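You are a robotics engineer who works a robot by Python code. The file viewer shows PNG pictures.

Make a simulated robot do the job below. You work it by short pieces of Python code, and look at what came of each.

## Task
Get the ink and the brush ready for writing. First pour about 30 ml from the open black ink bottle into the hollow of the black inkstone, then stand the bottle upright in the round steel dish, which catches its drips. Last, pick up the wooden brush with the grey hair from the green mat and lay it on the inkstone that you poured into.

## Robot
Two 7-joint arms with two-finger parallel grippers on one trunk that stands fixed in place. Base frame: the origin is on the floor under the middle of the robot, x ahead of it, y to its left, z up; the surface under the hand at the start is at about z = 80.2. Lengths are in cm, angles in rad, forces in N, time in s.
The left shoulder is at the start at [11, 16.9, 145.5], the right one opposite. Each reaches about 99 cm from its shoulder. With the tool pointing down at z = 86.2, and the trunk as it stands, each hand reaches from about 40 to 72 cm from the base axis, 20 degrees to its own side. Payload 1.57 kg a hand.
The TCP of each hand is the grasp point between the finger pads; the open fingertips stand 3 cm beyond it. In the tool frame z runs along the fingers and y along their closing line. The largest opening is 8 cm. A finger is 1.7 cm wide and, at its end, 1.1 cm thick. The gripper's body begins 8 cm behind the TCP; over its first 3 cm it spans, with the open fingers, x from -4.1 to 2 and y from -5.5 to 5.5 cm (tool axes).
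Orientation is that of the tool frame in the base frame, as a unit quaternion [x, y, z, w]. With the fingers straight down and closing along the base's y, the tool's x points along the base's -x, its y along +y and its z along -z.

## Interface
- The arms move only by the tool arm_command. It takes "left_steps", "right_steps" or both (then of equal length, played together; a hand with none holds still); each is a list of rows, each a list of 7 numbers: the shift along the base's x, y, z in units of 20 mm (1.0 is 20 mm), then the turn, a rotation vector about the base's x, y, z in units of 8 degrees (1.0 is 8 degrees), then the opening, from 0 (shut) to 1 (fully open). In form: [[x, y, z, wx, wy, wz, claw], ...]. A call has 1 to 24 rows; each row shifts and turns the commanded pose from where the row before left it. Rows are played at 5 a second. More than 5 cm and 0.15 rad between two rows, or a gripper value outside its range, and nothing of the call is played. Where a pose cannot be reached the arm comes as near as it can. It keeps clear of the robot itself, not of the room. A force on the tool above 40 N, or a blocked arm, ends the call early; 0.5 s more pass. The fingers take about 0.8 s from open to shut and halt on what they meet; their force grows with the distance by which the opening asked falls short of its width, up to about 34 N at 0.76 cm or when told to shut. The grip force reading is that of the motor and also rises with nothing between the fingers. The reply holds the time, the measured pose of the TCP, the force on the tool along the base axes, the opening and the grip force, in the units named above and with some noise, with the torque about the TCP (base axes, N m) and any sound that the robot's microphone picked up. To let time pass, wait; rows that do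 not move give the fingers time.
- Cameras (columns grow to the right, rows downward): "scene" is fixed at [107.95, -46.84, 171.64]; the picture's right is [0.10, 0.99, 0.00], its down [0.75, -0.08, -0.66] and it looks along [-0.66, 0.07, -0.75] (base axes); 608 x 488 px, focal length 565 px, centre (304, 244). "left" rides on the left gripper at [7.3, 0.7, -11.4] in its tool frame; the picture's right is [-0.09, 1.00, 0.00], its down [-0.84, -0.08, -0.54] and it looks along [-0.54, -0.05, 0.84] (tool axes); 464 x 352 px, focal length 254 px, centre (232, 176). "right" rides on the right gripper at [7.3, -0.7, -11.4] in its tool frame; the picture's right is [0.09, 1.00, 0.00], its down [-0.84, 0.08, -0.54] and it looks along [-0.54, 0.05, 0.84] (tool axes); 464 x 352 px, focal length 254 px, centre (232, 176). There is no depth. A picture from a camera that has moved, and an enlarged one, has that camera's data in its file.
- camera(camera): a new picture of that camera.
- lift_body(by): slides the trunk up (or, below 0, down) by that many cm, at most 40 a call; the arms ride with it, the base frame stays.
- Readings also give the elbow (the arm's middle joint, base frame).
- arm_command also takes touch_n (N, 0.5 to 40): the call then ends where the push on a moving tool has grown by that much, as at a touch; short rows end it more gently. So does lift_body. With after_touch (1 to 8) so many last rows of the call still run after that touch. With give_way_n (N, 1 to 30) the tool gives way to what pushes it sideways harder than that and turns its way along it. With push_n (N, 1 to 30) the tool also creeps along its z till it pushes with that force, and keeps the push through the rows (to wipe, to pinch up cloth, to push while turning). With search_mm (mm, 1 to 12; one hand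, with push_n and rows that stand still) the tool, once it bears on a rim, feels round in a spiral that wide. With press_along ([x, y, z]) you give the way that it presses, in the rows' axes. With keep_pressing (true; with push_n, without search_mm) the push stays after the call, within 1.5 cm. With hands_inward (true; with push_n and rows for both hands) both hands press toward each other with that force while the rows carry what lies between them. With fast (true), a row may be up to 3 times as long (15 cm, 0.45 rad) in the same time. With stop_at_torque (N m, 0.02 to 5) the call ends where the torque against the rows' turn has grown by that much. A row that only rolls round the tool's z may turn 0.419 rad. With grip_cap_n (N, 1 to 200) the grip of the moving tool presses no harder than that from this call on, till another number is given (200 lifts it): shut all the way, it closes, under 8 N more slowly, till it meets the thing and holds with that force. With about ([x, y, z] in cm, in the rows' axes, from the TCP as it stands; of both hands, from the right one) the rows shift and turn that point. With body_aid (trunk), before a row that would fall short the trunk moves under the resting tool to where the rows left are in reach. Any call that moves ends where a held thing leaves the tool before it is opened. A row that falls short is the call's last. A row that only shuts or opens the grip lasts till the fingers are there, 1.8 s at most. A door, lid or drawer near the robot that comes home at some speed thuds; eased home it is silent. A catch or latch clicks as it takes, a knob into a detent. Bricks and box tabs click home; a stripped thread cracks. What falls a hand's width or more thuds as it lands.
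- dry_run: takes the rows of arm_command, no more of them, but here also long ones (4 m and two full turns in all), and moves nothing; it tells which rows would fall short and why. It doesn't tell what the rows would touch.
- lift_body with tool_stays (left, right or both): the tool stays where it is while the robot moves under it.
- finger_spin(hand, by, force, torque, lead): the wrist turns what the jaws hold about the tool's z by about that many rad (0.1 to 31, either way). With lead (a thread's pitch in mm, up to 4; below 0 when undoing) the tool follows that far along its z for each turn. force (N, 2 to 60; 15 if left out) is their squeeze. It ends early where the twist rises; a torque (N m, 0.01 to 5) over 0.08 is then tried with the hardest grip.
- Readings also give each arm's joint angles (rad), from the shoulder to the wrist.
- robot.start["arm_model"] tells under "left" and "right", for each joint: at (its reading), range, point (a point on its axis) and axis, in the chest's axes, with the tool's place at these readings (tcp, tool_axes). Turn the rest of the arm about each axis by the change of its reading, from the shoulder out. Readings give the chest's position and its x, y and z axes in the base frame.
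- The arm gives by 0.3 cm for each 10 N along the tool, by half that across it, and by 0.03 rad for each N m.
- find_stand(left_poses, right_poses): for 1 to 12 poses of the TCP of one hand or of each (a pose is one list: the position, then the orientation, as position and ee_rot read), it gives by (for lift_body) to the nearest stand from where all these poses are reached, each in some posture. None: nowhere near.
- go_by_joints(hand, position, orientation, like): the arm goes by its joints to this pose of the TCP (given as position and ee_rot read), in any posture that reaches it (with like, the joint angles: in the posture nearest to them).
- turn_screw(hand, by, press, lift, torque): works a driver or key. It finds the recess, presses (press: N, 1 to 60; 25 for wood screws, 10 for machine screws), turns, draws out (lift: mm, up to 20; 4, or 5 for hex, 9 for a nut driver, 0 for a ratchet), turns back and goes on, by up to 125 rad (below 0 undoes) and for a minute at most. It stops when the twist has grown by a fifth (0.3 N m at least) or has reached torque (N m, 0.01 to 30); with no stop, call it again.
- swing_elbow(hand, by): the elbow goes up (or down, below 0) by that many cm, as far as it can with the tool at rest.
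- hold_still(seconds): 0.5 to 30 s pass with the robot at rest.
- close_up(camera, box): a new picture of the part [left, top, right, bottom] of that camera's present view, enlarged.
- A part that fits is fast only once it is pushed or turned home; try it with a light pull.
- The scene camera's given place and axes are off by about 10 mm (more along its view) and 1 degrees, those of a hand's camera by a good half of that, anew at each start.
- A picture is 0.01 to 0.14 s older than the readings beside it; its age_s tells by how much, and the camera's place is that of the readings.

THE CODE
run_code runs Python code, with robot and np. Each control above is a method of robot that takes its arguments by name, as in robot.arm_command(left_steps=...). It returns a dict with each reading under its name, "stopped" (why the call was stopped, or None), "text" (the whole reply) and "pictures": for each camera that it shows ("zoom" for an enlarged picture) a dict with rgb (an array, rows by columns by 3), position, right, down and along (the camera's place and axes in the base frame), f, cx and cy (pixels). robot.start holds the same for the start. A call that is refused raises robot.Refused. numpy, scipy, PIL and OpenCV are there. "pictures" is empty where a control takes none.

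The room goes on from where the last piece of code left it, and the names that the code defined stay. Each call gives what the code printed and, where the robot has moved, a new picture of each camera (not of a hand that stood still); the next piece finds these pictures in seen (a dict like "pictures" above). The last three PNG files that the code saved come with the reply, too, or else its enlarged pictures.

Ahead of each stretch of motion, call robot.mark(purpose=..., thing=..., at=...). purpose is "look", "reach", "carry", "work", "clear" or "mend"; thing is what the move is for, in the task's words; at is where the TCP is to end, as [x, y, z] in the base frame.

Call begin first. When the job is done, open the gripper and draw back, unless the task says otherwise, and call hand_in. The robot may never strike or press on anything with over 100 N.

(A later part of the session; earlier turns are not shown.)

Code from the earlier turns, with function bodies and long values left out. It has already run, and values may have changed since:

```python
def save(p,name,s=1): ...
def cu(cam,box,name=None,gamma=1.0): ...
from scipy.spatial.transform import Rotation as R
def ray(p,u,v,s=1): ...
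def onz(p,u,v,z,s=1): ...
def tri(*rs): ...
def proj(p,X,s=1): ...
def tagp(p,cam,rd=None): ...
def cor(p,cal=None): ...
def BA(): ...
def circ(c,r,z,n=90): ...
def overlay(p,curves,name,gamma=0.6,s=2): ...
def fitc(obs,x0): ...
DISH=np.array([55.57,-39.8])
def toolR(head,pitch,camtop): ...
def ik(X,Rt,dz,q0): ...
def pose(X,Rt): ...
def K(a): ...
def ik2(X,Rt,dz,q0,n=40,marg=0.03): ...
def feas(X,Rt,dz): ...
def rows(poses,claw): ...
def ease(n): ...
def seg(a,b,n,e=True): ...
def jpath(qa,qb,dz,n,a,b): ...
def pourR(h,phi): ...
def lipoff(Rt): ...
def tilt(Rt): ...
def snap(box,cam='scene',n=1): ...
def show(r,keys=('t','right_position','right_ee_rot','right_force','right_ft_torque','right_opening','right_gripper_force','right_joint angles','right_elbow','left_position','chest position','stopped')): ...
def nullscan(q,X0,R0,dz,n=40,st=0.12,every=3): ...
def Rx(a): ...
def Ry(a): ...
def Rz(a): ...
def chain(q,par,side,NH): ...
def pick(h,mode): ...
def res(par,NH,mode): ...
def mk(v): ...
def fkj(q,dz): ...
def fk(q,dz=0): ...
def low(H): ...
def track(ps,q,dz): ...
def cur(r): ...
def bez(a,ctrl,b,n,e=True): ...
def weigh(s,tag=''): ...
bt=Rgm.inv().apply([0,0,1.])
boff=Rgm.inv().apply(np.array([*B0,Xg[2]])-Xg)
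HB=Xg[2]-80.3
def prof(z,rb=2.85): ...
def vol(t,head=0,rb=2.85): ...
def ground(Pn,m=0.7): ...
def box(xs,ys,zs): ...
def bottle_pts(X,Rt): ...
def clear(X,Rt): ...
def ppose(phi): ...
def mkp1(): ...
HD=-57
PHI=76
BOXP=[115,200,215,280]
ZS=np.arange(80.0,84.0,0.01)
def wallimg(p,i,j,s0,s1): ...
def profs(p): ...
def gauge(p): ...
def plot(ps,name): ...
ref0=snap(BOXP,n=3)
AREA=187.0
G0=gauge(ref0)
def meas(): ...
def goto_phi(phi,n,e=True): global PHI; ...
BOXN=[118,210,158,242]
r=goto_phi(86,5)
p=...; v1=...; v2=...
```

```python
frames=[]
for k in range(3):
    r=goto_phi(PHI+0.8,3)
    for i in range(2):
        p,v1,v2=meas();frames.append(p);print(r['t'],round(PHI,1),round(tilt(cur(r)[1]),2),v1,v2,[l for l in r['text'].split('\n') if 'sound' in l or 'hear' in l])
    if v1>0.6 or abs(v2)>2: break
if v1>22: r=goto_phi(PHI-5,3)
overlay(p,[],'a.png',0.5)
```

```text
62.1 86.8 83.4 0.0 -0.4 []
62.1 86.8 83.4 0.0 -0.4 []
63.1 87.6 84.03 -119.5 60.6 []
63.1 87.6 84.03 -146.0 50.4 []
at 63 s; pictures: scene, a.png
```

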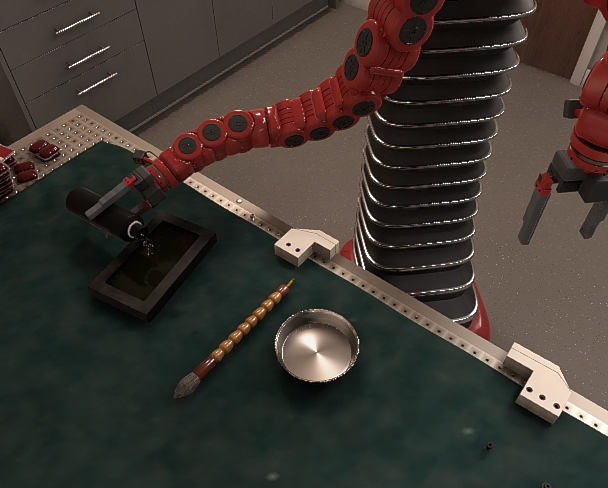

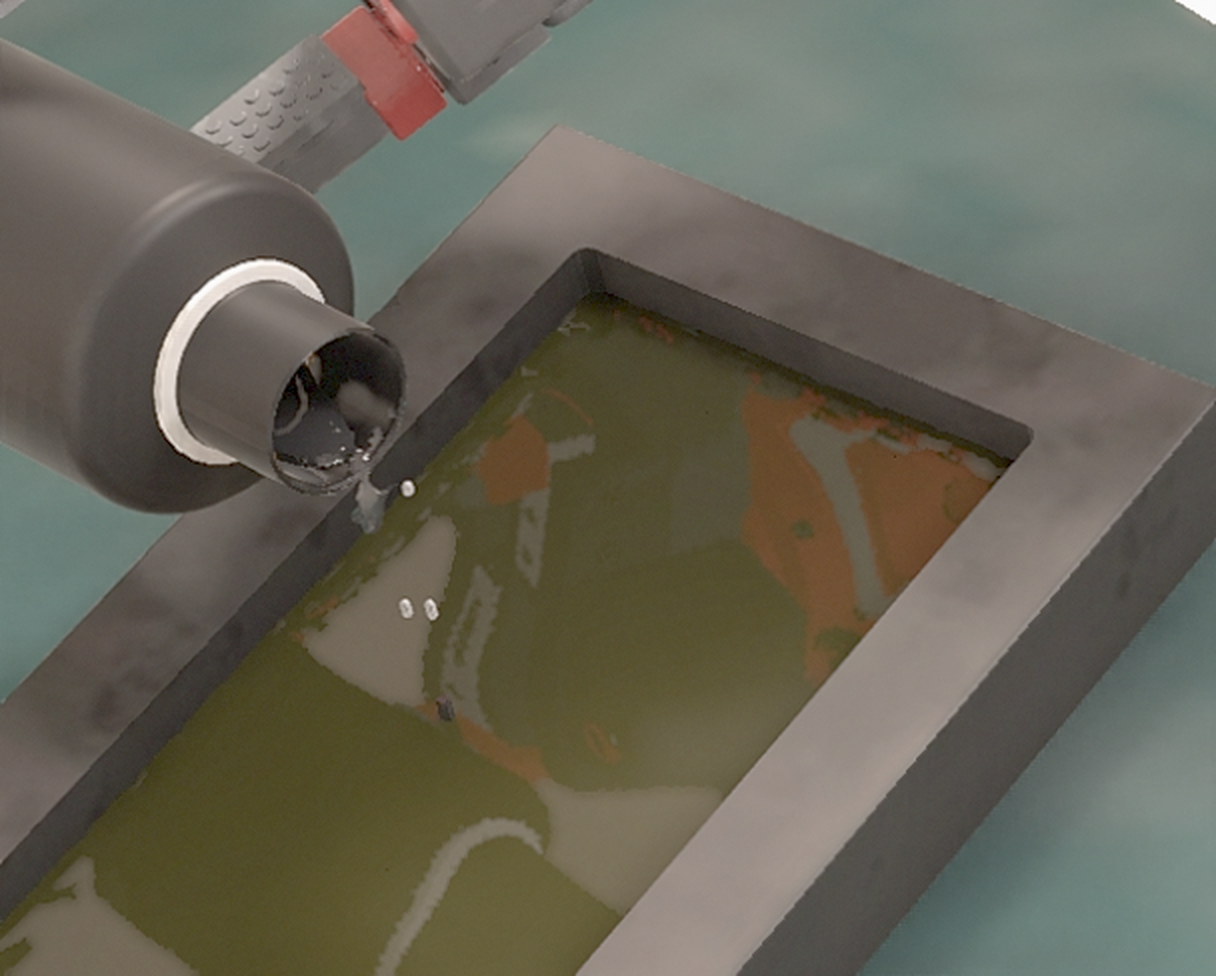

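```python
def chroma(p):
    q=dict(p);a=np.asarray(p['rgb'],float);c=(a[...,1]-a[...,2]);q['rgb']=np.repeat(c[...,None],3,2);return q
def gauge2(p):
    c=chroma(p);out=[]
    for pr in (wallimg(c,2,1,0.42,0.75).mean(1),wallimg(c,2,3,0.1,0.85).mean(1)):
        hi=pr[(ZS>81.6)&(ZS<81.9)].mean();lo=pr[(ZS>82.8)&(ZS<83.2)].mean();m=(ZS>81.9)&(ZS<82.8)
        k=np.where(m&(pr>(hi+lo)/2))[0];out.append(round(float(np.interp((hi+lo)/2,pr[[k[-1]+1,k[-1]]],ZS[[k[-1]+1,k[-1]]])),3) if len(k) else None)
    return out
p=snap(BOXP);frames.append(p)
h=robot.hold_still(seconds=1);print(h['t'],h['right_mean force'],tilt(cur(h)[1]))
p=snap(BOXP);frames.append(p)
for f in frames[2:]: print(gauge(f),gauge2(f))
overlay(frames[2],[],'a.png',0.5);overlay(p,[],'b.png',0.5);plot([chroma(f) for f in frames[1:]],'c.png')
```

```text
67.6 [-0.25, 0.27, -3.17] 84.03245917270296
[81.587, 81.514, 83.451] [82.323, 82.124]
[81.445, 81.405, 83.451] [82.382, 82.156]
[81.451, 81.559, 83.451] [82.421, 82.163]
[81.91, 81.56, 83.451] [82.419, 82.153]
at 68 s; pictures: scene, a.png, b.png, c.png
```

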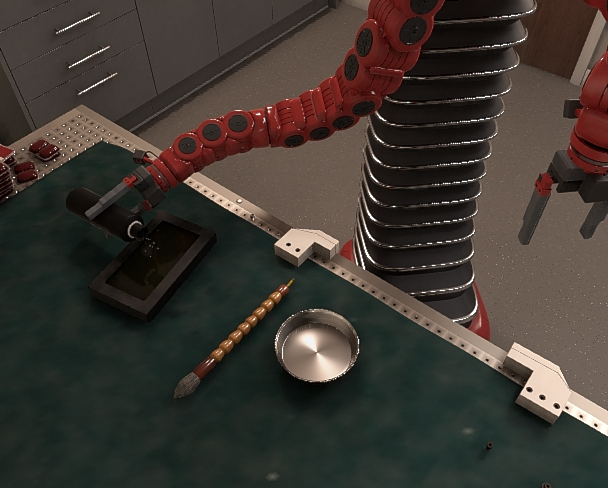

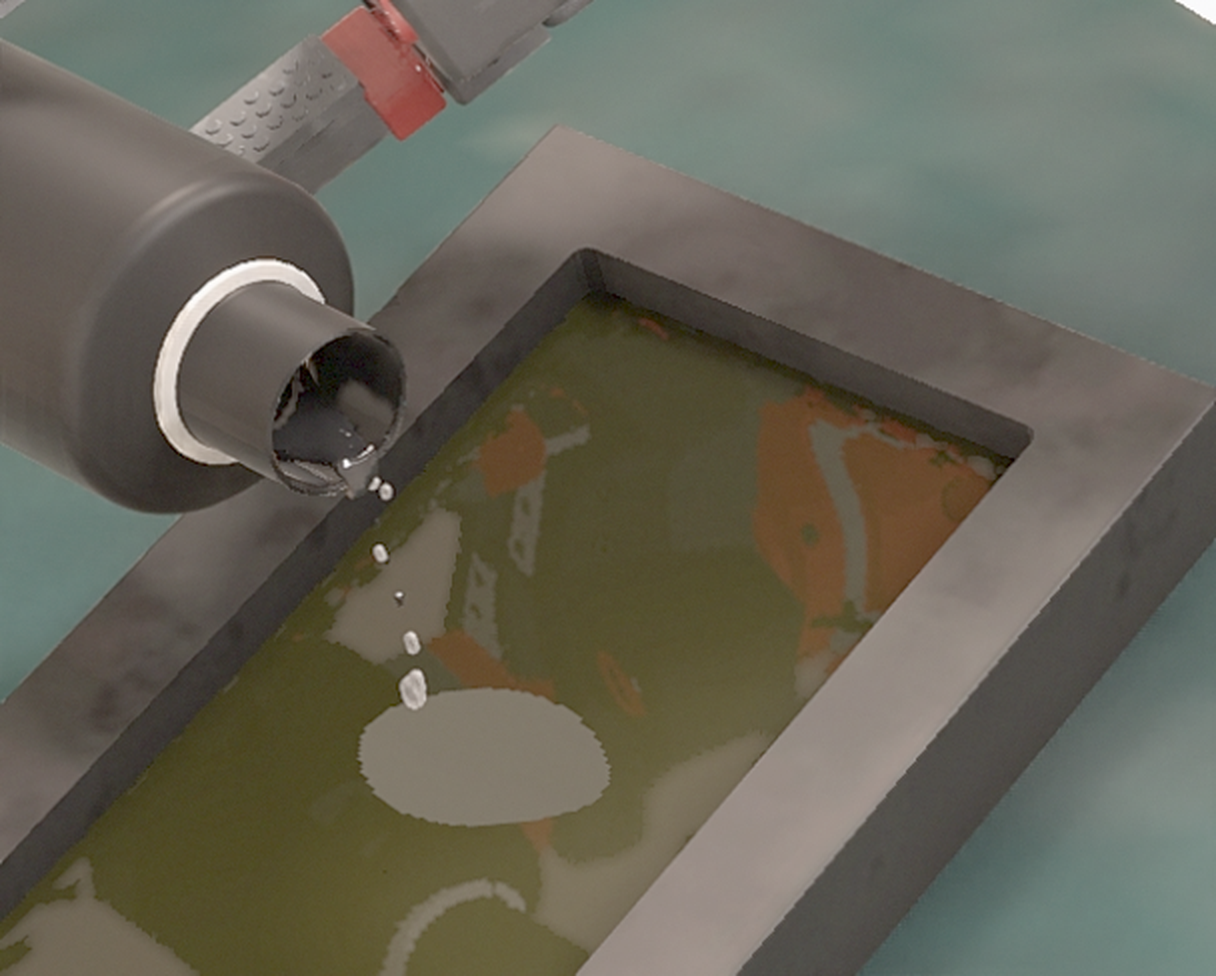

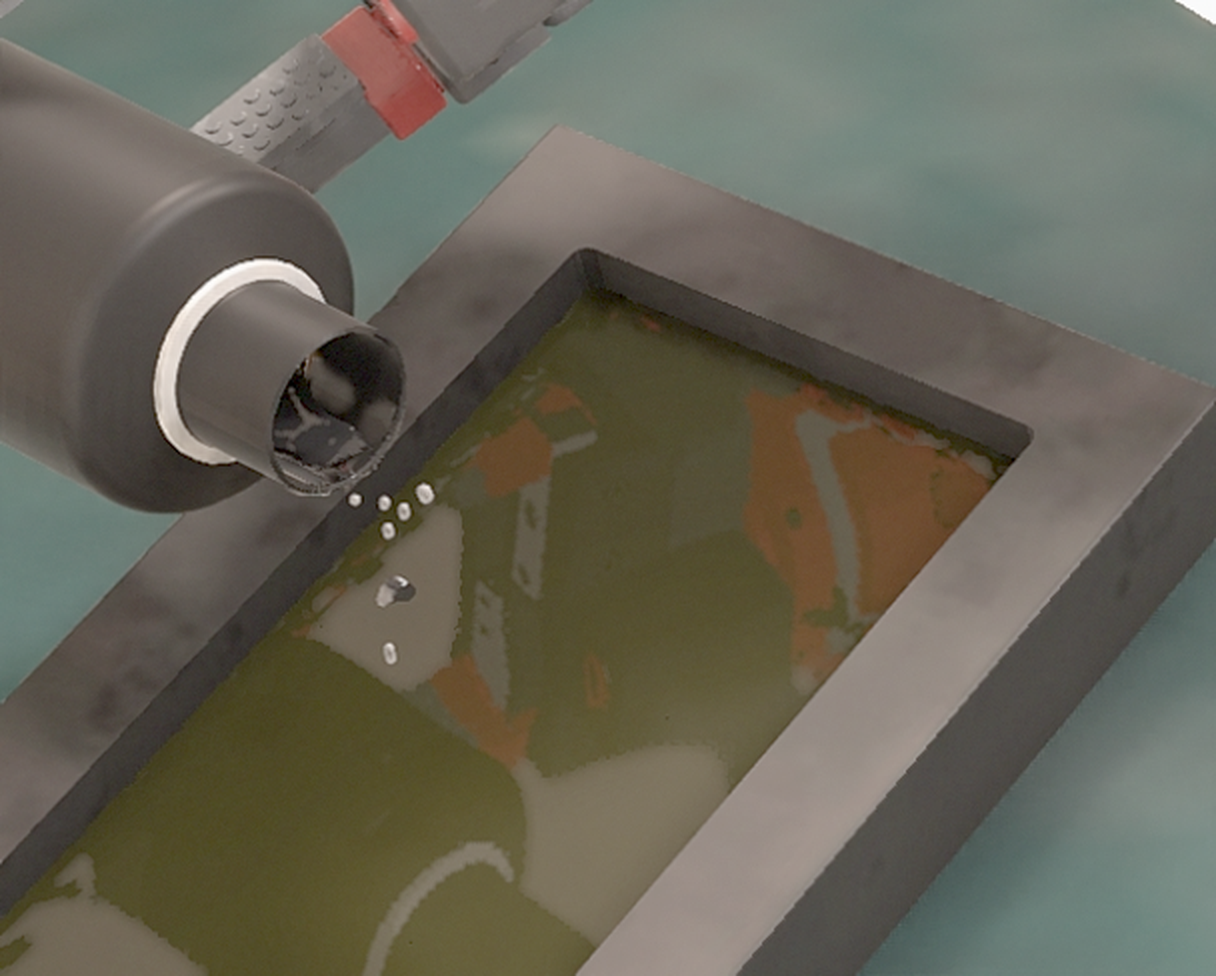

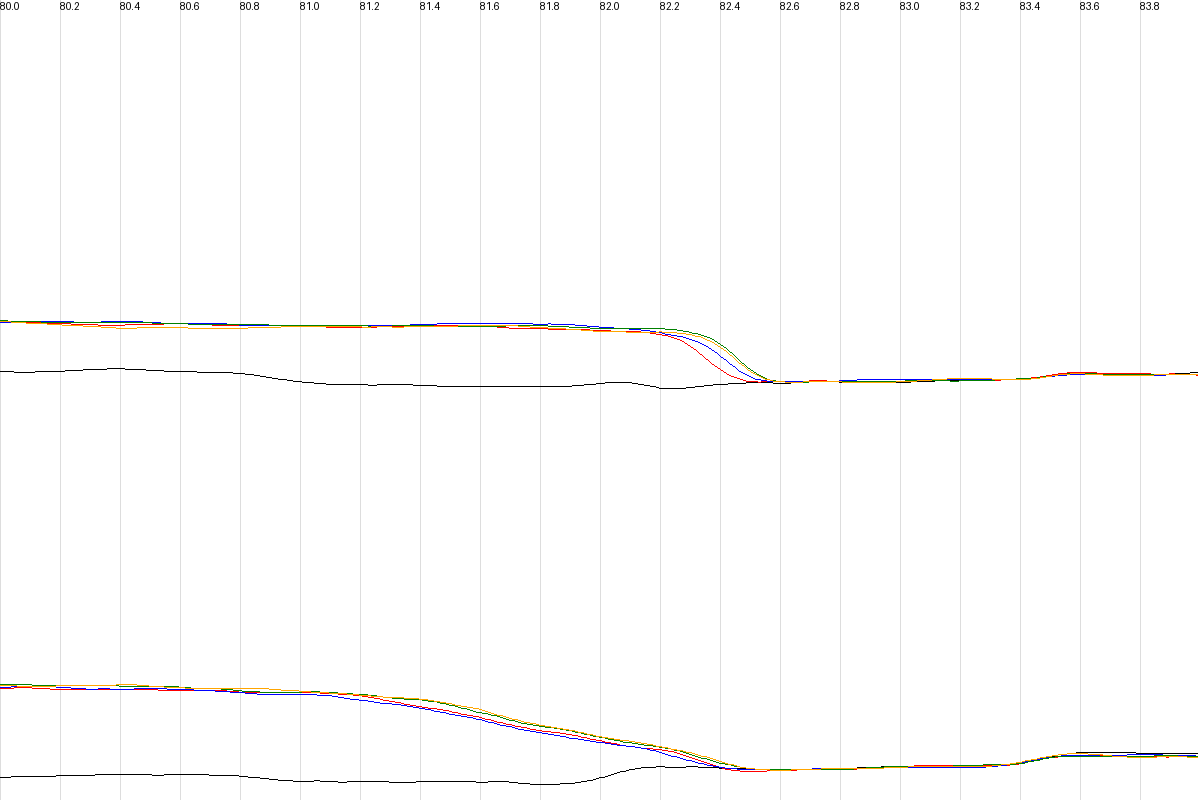

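```python
def olive(p):
    pr=wallimg(chroma(p),2,1,0.42,0.75).mean(1);return pr[(ZS>81.6)&(ZS<81.9)].mean()>6
stop=0
for i in range(6):
    p=snap(BOXP);frames.append(p)
    if olive(p):
        g=gauge2(p);print(h['t'],'live',g);stop=stop+1 if g[0]>82.505 else 0
    else:
        print(h['t'],'calm',gauge(p));break
    if stop>=2: r=goto_phi(PHI-3,3);break
    h=weigh(1,'pour')
overlay(p,[],'b.png',0.5)
```

```text
67.6 live [82.424, 82.178]
(72.0, 1, 'pour', [0.01, -0.19, -3.26], [0.13, 0.04, 0.3])
72.0 calm [82.35, 81.081, 83.452]
at 72 s; pictures: scene, b.png
```

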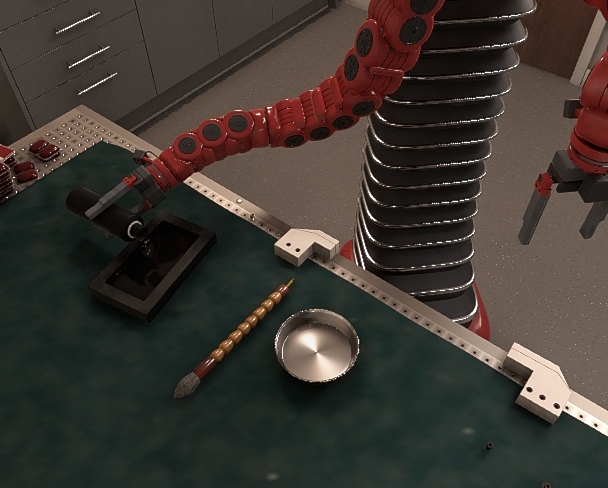

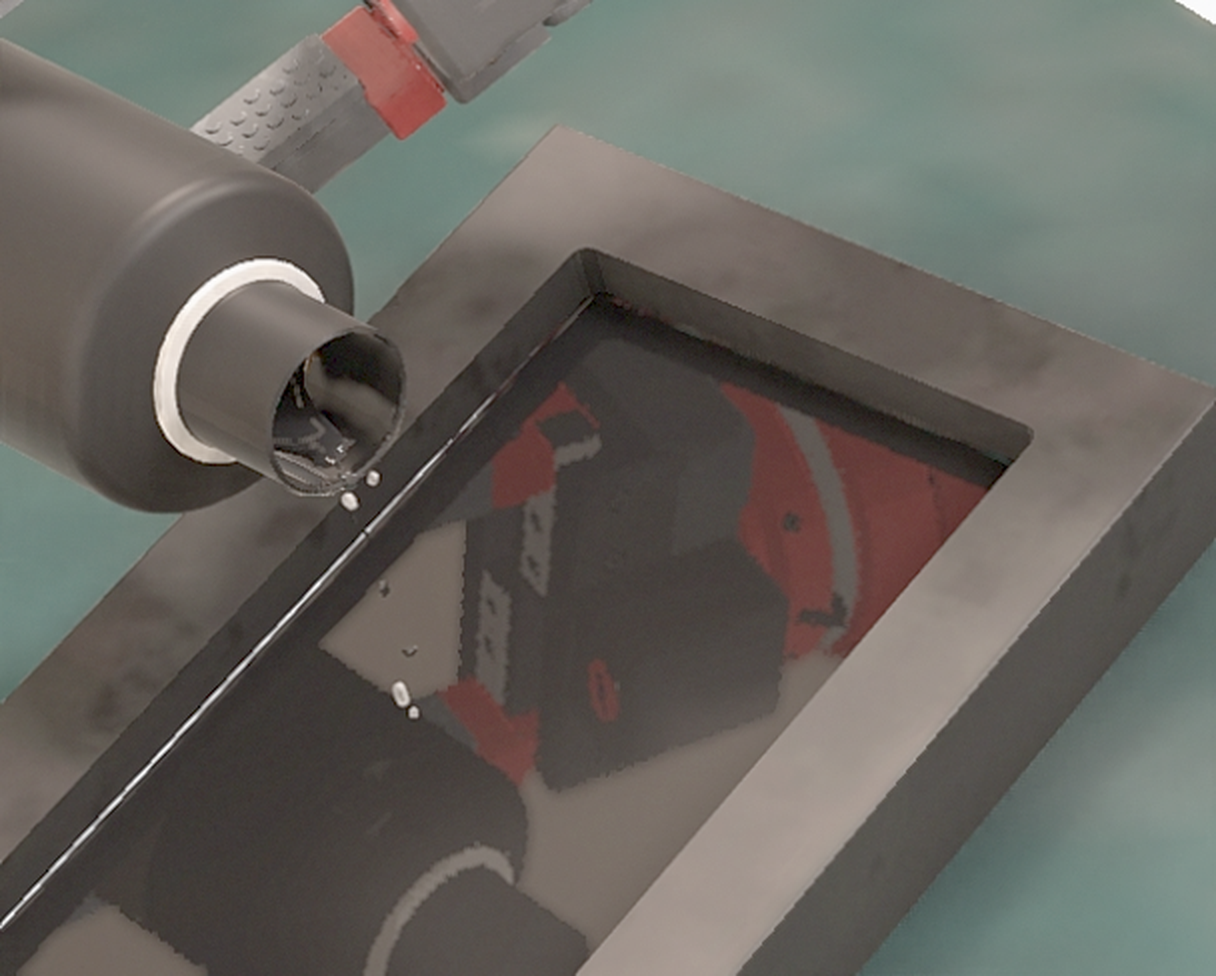

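```python
hist=[];done=False
for i in range(14):
    p,v1,v2=meas();frames.append(p)
    if olive(p):
        g=gauge2(p);print(h['t'],'live',g)
        if g[0]>82.52: done=True
    else:
        v=(v1+v2)/2;hist.append((h['t'],v));print(h['t'],v1,v2)
        if v>=29.3: done=True
    if done: break
    if len(hist)>=6 and hist[-1][1]-hist[-5][1]<0.8: break
    h=robot.hold_still(seconds=0.5)
if done:
    r=goto_phi(80,5);print(r['t'],tilt(cur(r)[1]))
    p,v1,v2=meas();print(v1,v2)
overlay(p,[],'b.png',0.5);plot([ref0,frames[1],p],'c.png')
```

```text
72.0 live [82.405, 82.183]
76.1 live [82.399, 82.164]
76.8 26.4 23.2
77.5 26.6 23.3
78.1 26.9 23.5
78.8 27.7 24.2
79.3 27.7 24.3
79.9 27.7 24.5
80.4 27.7 24.3
80.9 27.7 24.3
at 81 s; pictures: scene, b.png, c.png
```

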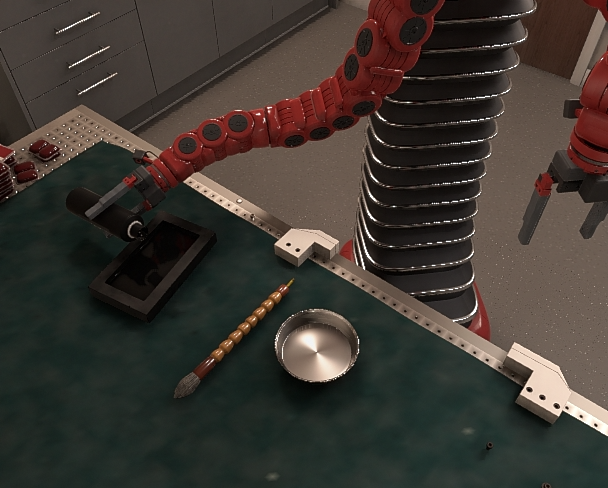

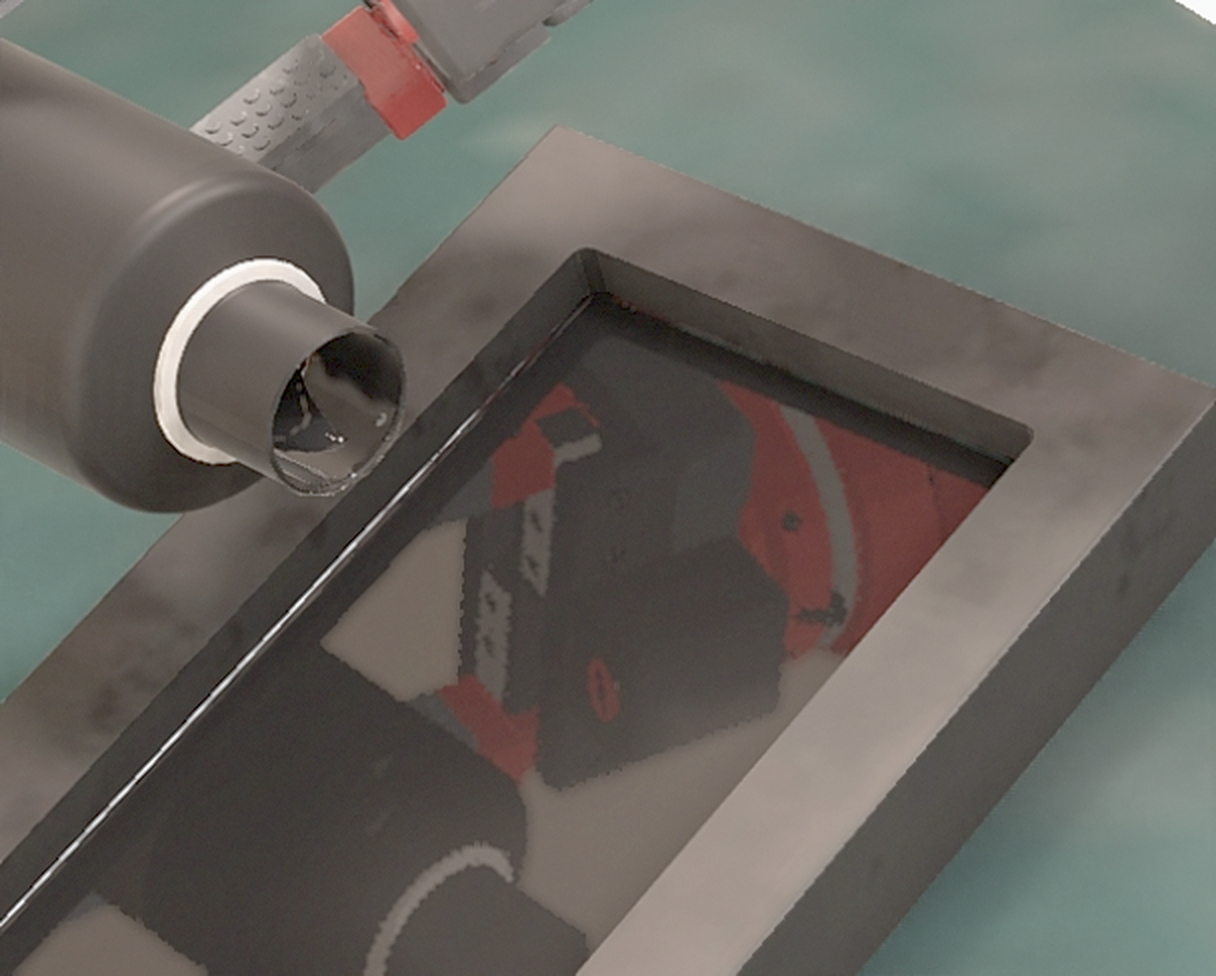

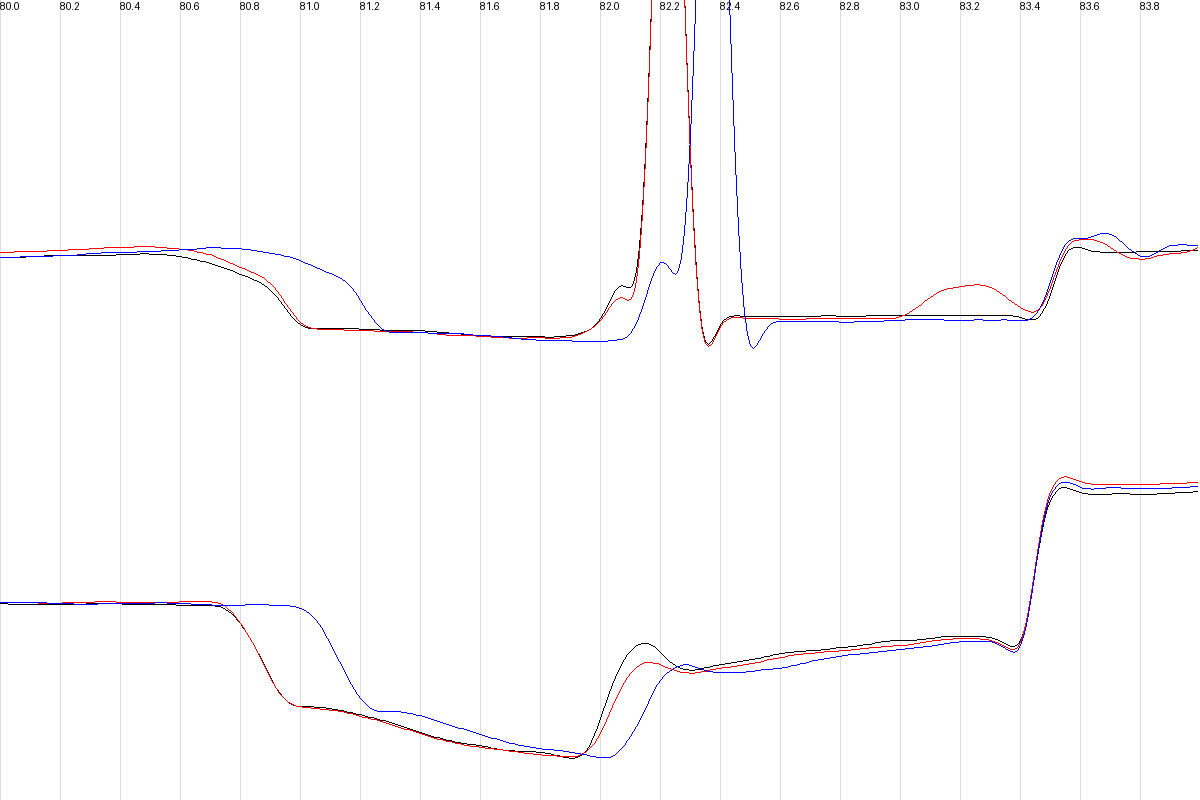

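```python
def V_(v1,v2): return round((v1/1.14+v2)/2*183/187,1)
r=goto_phi(PHI+0.35,2);h=r;print(r['t'],tilt(cur(r)[1]))
def monitor(n=24):
    global h,p
    hist=[];live=0
    for i in range(n):
        p,v1,v2=meas();frames.append(p)
        if olive(p):
            g=gauge2(p);print(h['t'],'live',g,round(tilt(cur(h)[1]),2));live+=1
            if live>=9: return True
        else:
            v=V_(v1,v2);hist.append((h['t'],v));print(h['t'],v1,v2,v,round(tilt(cur(h)[1]),2))
            if v>=29.3: return True
        if len(hist)>=5 and hist[-1][1]-hist[-4][1]<0.3: return False
        h=robot.hold_still(seconds=0.5)
    return False
done=monitor()
if done:
    r=goto_phi(82,5);print(r['t'],tilt(cur(r)[1]))
    p,v1,v2=meas();print(v1,v2,V_(v1,v2))
overlay(p,[],'b.png',0.5)
```

```text
81.6 84.03245917270296
81.6 27.7 24.4 23.8 84.03
82.2 live [82.425, 82.116] 84.03
82.9 live [82.485, 82.145] 84.03
83.7 live [82.423, 82.153] 84.03
84.4 live [82.449, 82.165] 84.03
85.1 29.2 25.7 25.1 84.03
85.7 29.4 25.9 25.3 84.03
86.4 29.5 25.9 25.3 84.03
87.1 29.9 26.2 25.7 84.03
87.6 29.9 26.3 25.7 84.03
88.1 29.9 26.4 25.8 84.03
88.6 29.9 26.2 25.7 84.03
at 89 s; pictures: scene, b.png
```

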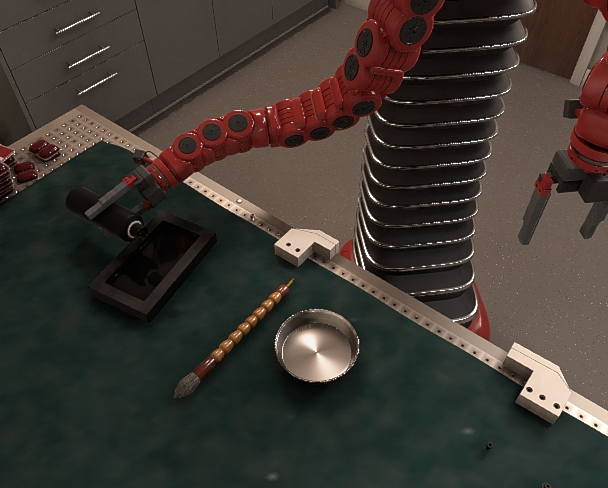

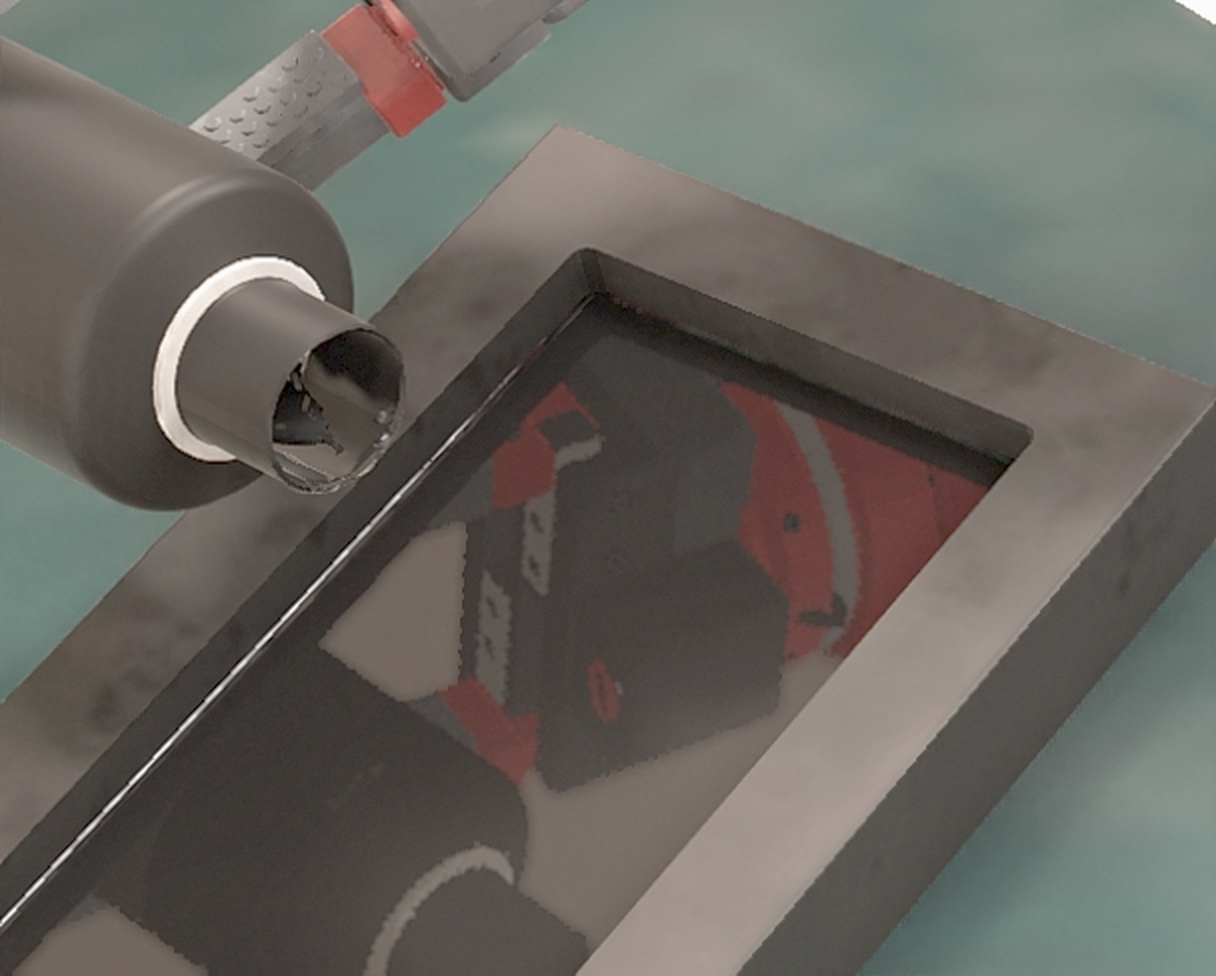

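```python
print(h['right_joint angles'])
r=goto_phi(PHI+0.4,2);h=r;print(r['t'],tilt(cur(r)[1]),r['right_joint angles'])
done=monitor()
if done:
    r=goto_phi(82,5);print(r['t'],tilt(cur(r)[1]))
    p,v1,v2=meas();print(v1,v2,V_(v1,v2))
overlay(p,[],'b.png',0.5)
```

```text
[1.337, 0.117, 0.194, 0.288, 1.491, -0.182, -2.733]
89.2 84.60532584120837 [1.33, 0.115, 0.197, 0.29, 1.484, -0.18, -2.728]
89.2 29.9 26.4 25.8 84.61
89.8 live [82.404, 82.188] 84.61
90.6 live [82.477, 82.159] 84.61
91.3 live [82.499, 82.132] 84.58
92.0 live [82.468, 82.146] 84.61
92.7 live [82.472, 82.188] 84.61
93.4 live [82.483, 82.183] 84.61
94.1 live [82.479, 82.174] 84.61
94.8 live [82.472, 82.143] 84.61
95.5 live [82.47, 82.141] 84.61
97.1 78.93515403052277
-138.6 73.1 -23.7
at 97 s; pictures: scene, right, b.png
```

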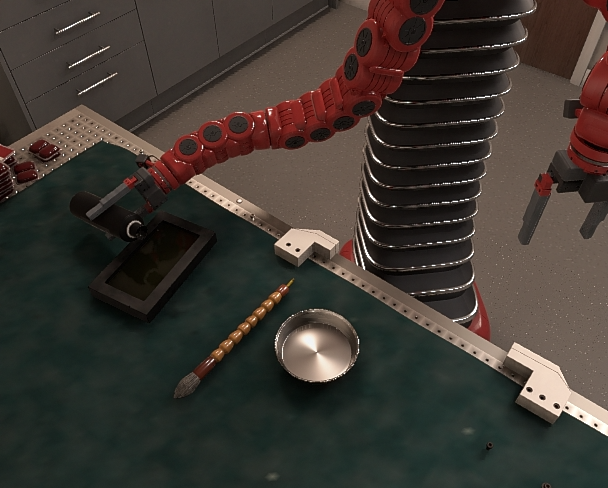

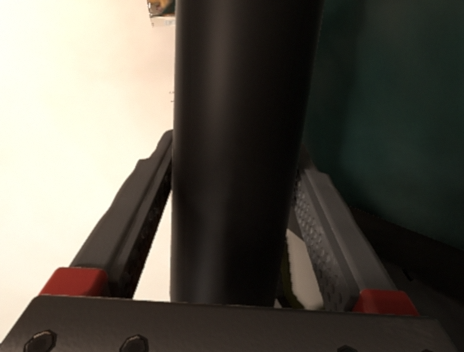

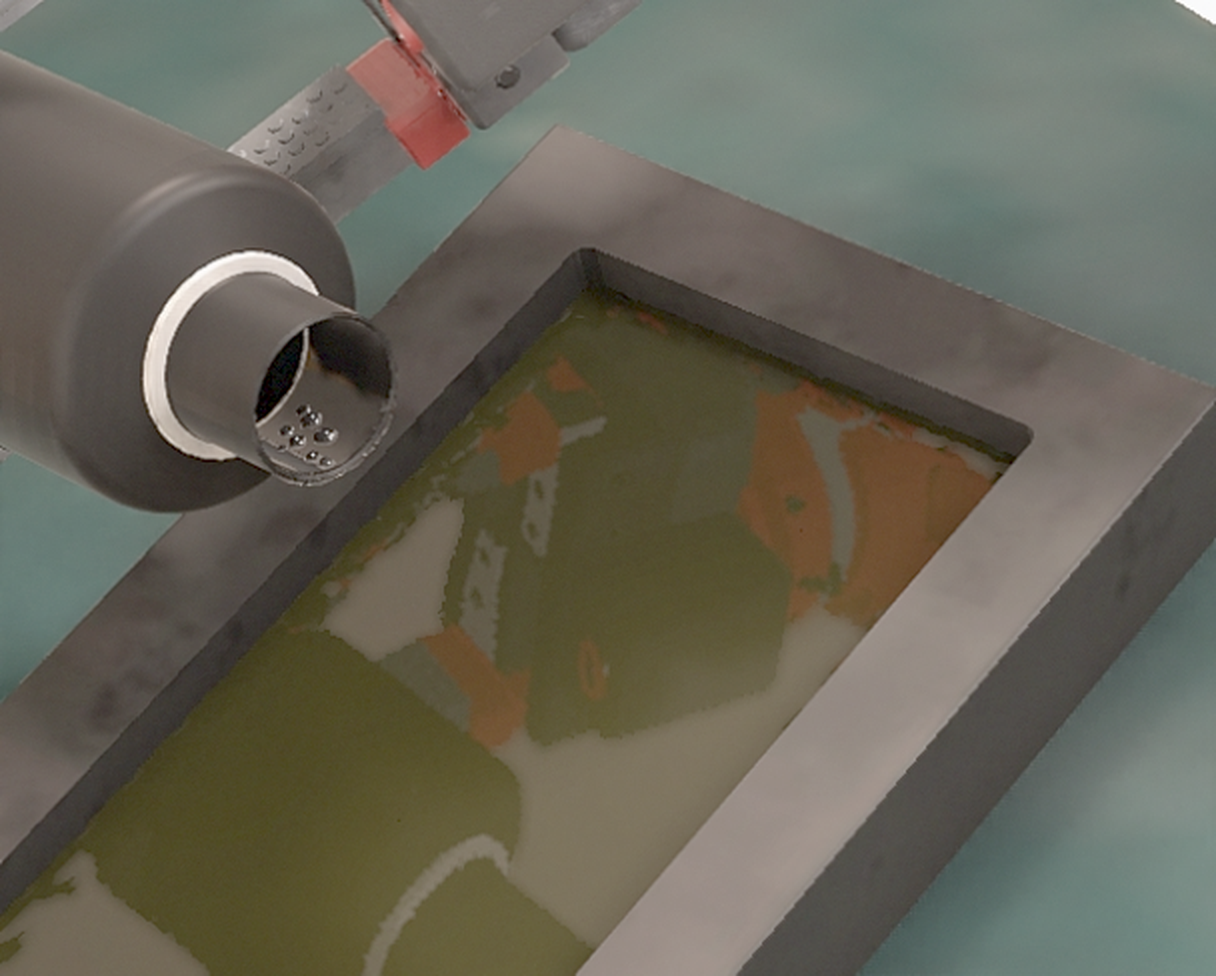

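```python
h=weigh(10,'after')
for i in range(2):
    p,v1,v2=meas();print(olive(p),v1,v2,V_(v1,v2))
overlay(snap([70,175,230,325],n=2),[],'b.png',0.5)
```

```text
(107.9, 10, 'after', [0.0, 0.06, -2.69], [0.1, -0.02, -0.06])
False 36.5 33.1 31.9
False 36.5 33.0 31.8
at 108 s; pictures: scene, b.png
```

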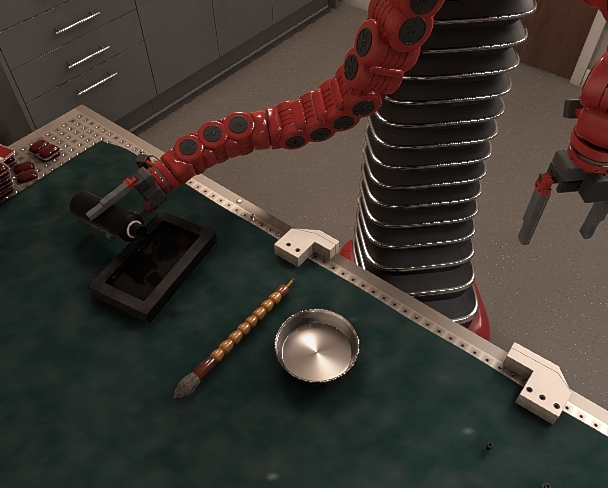

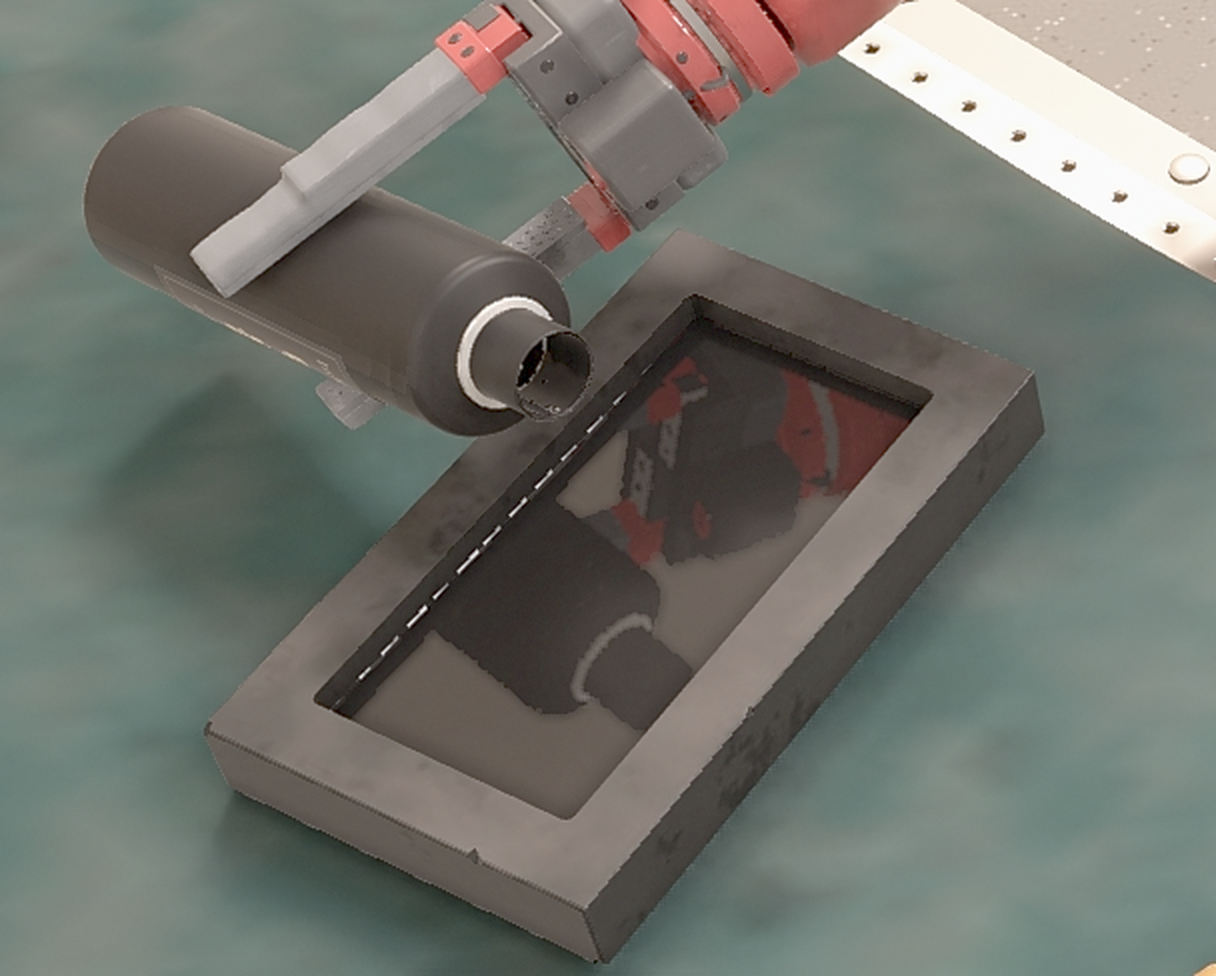

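```python
ss=np.linspace(0,1,13);pa=[ppose(PHI+(35-PHI)*s) for s in ss**1.5]
HDD=-30;Rd=pourR(HDD,0)
# make the bottle exactly upright
b_=Rd.apply(bt);Rd=R.from_rotvec(np.cross(b_,[0,0,1]))*Rd
Xd=np.array([*DISH,81.45+HB])-Rd.apply(boff)
a=pa[-1]
pb=bez(a,[a[0]+[3,0,7],Xd+[-2,-3,12]],(Xd+[0,0,4.0],Rd),24)
rv=(Rd*a[1].inv()).as_rotvec()
pb=[(p,R.from_rotvec((Rd*pourR(HDD,0).inv()).as_rotvec()*s)*pourR(HD+(HDD-HD)*s,35*(1-s)**3)) for (p,_),s in zip(pb,ease(24))]
for p_,Rt in (pa+pb)[::2]: print(p_,round(tilt(Rt)),clear(p_,Rt),round(np.linalg.norm(p_[:2]-DISH),1))
back=(Xd-8*Rd.apply([0,0,1])+[0,0,2],Rd)
print(robot.dry_run(right_steps=rows(pa[::2]+pb[2::2]+[(Xd,Rd),back],0))['text'])
print(track(pa+pb+[(Xd,Rd)],np.array(h['right_joint angles']),-4),Xd)
print(cur(h)[0]-pa[0][0],(cur(h)[1]*pa[0][1].inv()).as_rotvec())
```

```text
[ 23.5  -78.51  88.27] 79 {'finger': 1.5, 'body': 1.3, 'blk': 5.0, 'cam': 7.4, 'wrist': 6.8, 'bottle': 2.6} 50.3
[ 23.44 -78.4   88.27] 76 {'finger': 1.6, 'body': 1.3, 'blk': 5.1, 'cam': 6.9, 'wrist': 6.8, 'bottle': 2.6} 50.2
[ 23.41 -78.15  88.85] 70 {'finger': 1.8, 'body': 1.6, 'blk': 5.7, 'cam': 6.6, 'wrist': 7.3, 'bottle': 2.2} 50.0
[ 23.36 -77.94  90.  ] 63 {'finger': 3.0, 'body': 2.8, 'blk': 6.5, 'cam': 6.7, 'wrist': 8.5, 'bottle': 2.3} 49.9
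[ 23.32 -77.83  91.53] 54 {'finger': 4.6, 'body': 4.4, 'blk': 7.5, 'cam': 7.1, 'wrist': 10.1, 'bottle': 2.7} 49.9
[ 23.39 -77.77  93.44] 45 {'finger': 6.4, 'body': 6.7, 'blk': 9.4, 'cam': 8.0, 'wrist': 11.9, 'bottle': 3.6} 49.8
[ 23.75 -77.58  95.78] 34 {'finger': 8.8, 'body': 9.6, 'blk': 11.8, 'cam': 9.4, 'wrist': 14.4, 'bottle': 5.1} 49.4
[ 23.8  -77.58  95.89] 33 {'finger': 9.0, 'body': 9.7, 'blk': 11.9, 'cam': 9.5, 'wrist': 14.5, 'bottle': 5.2} 49.4
[ 24.26 -77.4   96.65] 30 {'finger': 9.5, 'body': 10.7, 'blk': 12.7, 'cam': 10.0, 'wrist': 15.2, 'bottle': 5.8} 48.9
[ 25.6  -76.37  97.92] 24 {'finger': 11.1, 'body': 12.4, 'blk': 14.0, 'cam': 9.6, 'wrist': 16.4, 'bottle': 6.8} 47.3
[ 28.22 -73.77  99.34] 17 {'finger': 13.0, 'body': 14.3, 'blk': 15.6, 'cam': 9.2, 'wrist': 17.9, 'bottle': 5.0} 43.6
[ 32.26 -69.28 100.58] 11 {'finger': 14.7, 'body': 16.8, 'blk': 17.0, 'cam': 10.4, 'wrist': 19.2, 'bottle': 6.3} 37.6
[ 37.39 -63.24 101.35] 6 {'finger': 16.5, 'body': 18.4, 'blk': 21.0, 'cam': 11.8, 'wrist': 19.9, 'bottle': 7.5} 29.7
[ 42.9  -56.51 101.48] 3 {'finger': 19.3, 'body': 20.8, 'blk': 21.2, 'cam': 14.5, 'wrist': 20.0, 'bottle': 10.5} 21.0
[ 47.93 -50.2  100.91] 1 {'finger': 18.9, 'body': 20.4, 'blk': 20.7, 'cam': 14.0, 'wrist': 19.5, 'bottle': 10.0} 12.9
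[ 51.82 -45.24  99.77] 0 {'finger': 17.8, 'body': 19.4, 'blk': 19.6, 'cam': 12.9, 'wrist': 18.3, 'bottle': 8.9} 6.6
[ 54.25 -42.06  98.32] 0 {'finger': 16.4, 'body': 17.9, 'blk': 18.2, 'cam': 11.5, 'wrist': 16.9, 'bottle': 7.5} 2.6
[ 55.41 -40.51  96.95] 0 {'finger': 15.0, 'body': 16.6, 'blk': 16.8, 'cam': 10.1, 'wrist': 15.5, 'bottle': 6.1} 0.7
[ 55.77 -40.    96.09] 0 {'finger': 14.1, 'body': 15.7, 'blk': 16.0, 'cam': 9.2, 'wrist': 14.6, 'bottle': 5.3} 0.3
every row is in reach
(array([ 0.35, -0.06,  0.1 ,  0.52, -0.26, -0.2 ,  0.48]), np.float64(0.02), array([ 12.14, -61.03,  93.82])) [ 55.8  -39.95  91.97]
[-0.11  0.02 -0.09] [-0.    0.    0.01]
at 108 s; pictures: scene
```

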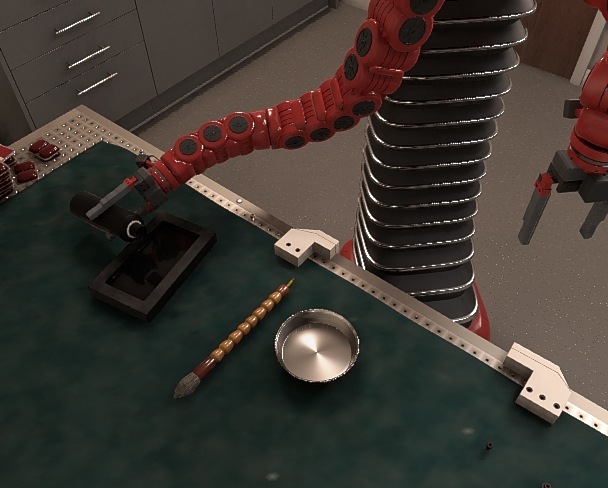

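```python
robot.mark(purpose='carry',thing='ink bottle to the round steel dish',at=[float(x) for x in Xd])
pa=[ppose(PHI+(35-PHI)*s) for s in ease(14)]
r=robot.arm_command(right_steps=rows(pa,0));show(r)
if r['stopped'] is None:
    r=robot.arm_command(right_steps=rows(pb,0));show(r)
print(tilt(cur(r)[1]));print(fkj(np.array(r['right_joint angles']),-4)[3])
ps_=snap([230,230,400,400]);bp=bottle_pts(*cur(r));overlay(ps_,[bp[0],bp[1],bp[-1]],'b.png',0.7)
```

```text
{'t': 111.1, 'right_position': [23.76, -77.46, 95.79], 'right_ee_rot': [0.147, 0.778, -0.439, 0.424], 'right_force': [0.6, -0.6, -2.4], 'right_ft_torque': [0.05, -0.07, -0.01], 'right_opening': 5.85, 'right_gripper_force': 23.4, 'right_joint angles': [1.117, 0.073, 0.424, 0.347, 1.456, -0.145, -1.264], 'right_elbow': [3.49, -39.07, 101.23], 'left_position': [58.93, -6.44, 115.12], 'chest position': [0.23, -0.24, 132.92], 'stopped': None}
{'t': 117.0, 'right_position': [55.83, -39.9, 95.95], 'right_ee_rot': [0.206, 0.767, -0.156, 0.587], 'right_force': [0.8, 0.0, -2.7], 'right_ft_torque': [-0.04, -0.01, 0.0], 'right_opening': 5.85, 'right_gripper_force': 23.1, 'right_joint angles': [0.421, -0.063, 0.009, 0.56, -0.143, -0.25, 0.152], 'right_elbow': [18.36, -20.35, 95.2], 'left_position': [58.94, -6.39, 115.12], 'chest position': [0.37, -0.31, 132.93], 'stopped': None}
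0.06921062679272424
[[ 11.1  -16.9  141.54]
 [ 11.07 -16.89 133.15]
 [ 10.73 -16.73 127.4 ]
 [ 10.05 -16.43 121.68]
 [  9.04 -15.98 116.01]
 [  8.01 -15.58 110.35]
 [  6.96 -15.22 104.69]
 [  8.82 -16.15  99.31]
 [ 13.02 -18.08  95.85]
 [ 18.27 -20.42  95.37]
 [ 22.97 -22.45  98.02]
 [ 27.47 -24.39 100.55]
 [ 32.52 -26.83 101.87]
 [ 37.62 -29.53 101.77]
 [ 42.67 -32.44 100.19]]
at 117 s; pictures: scene, right, b.png
```

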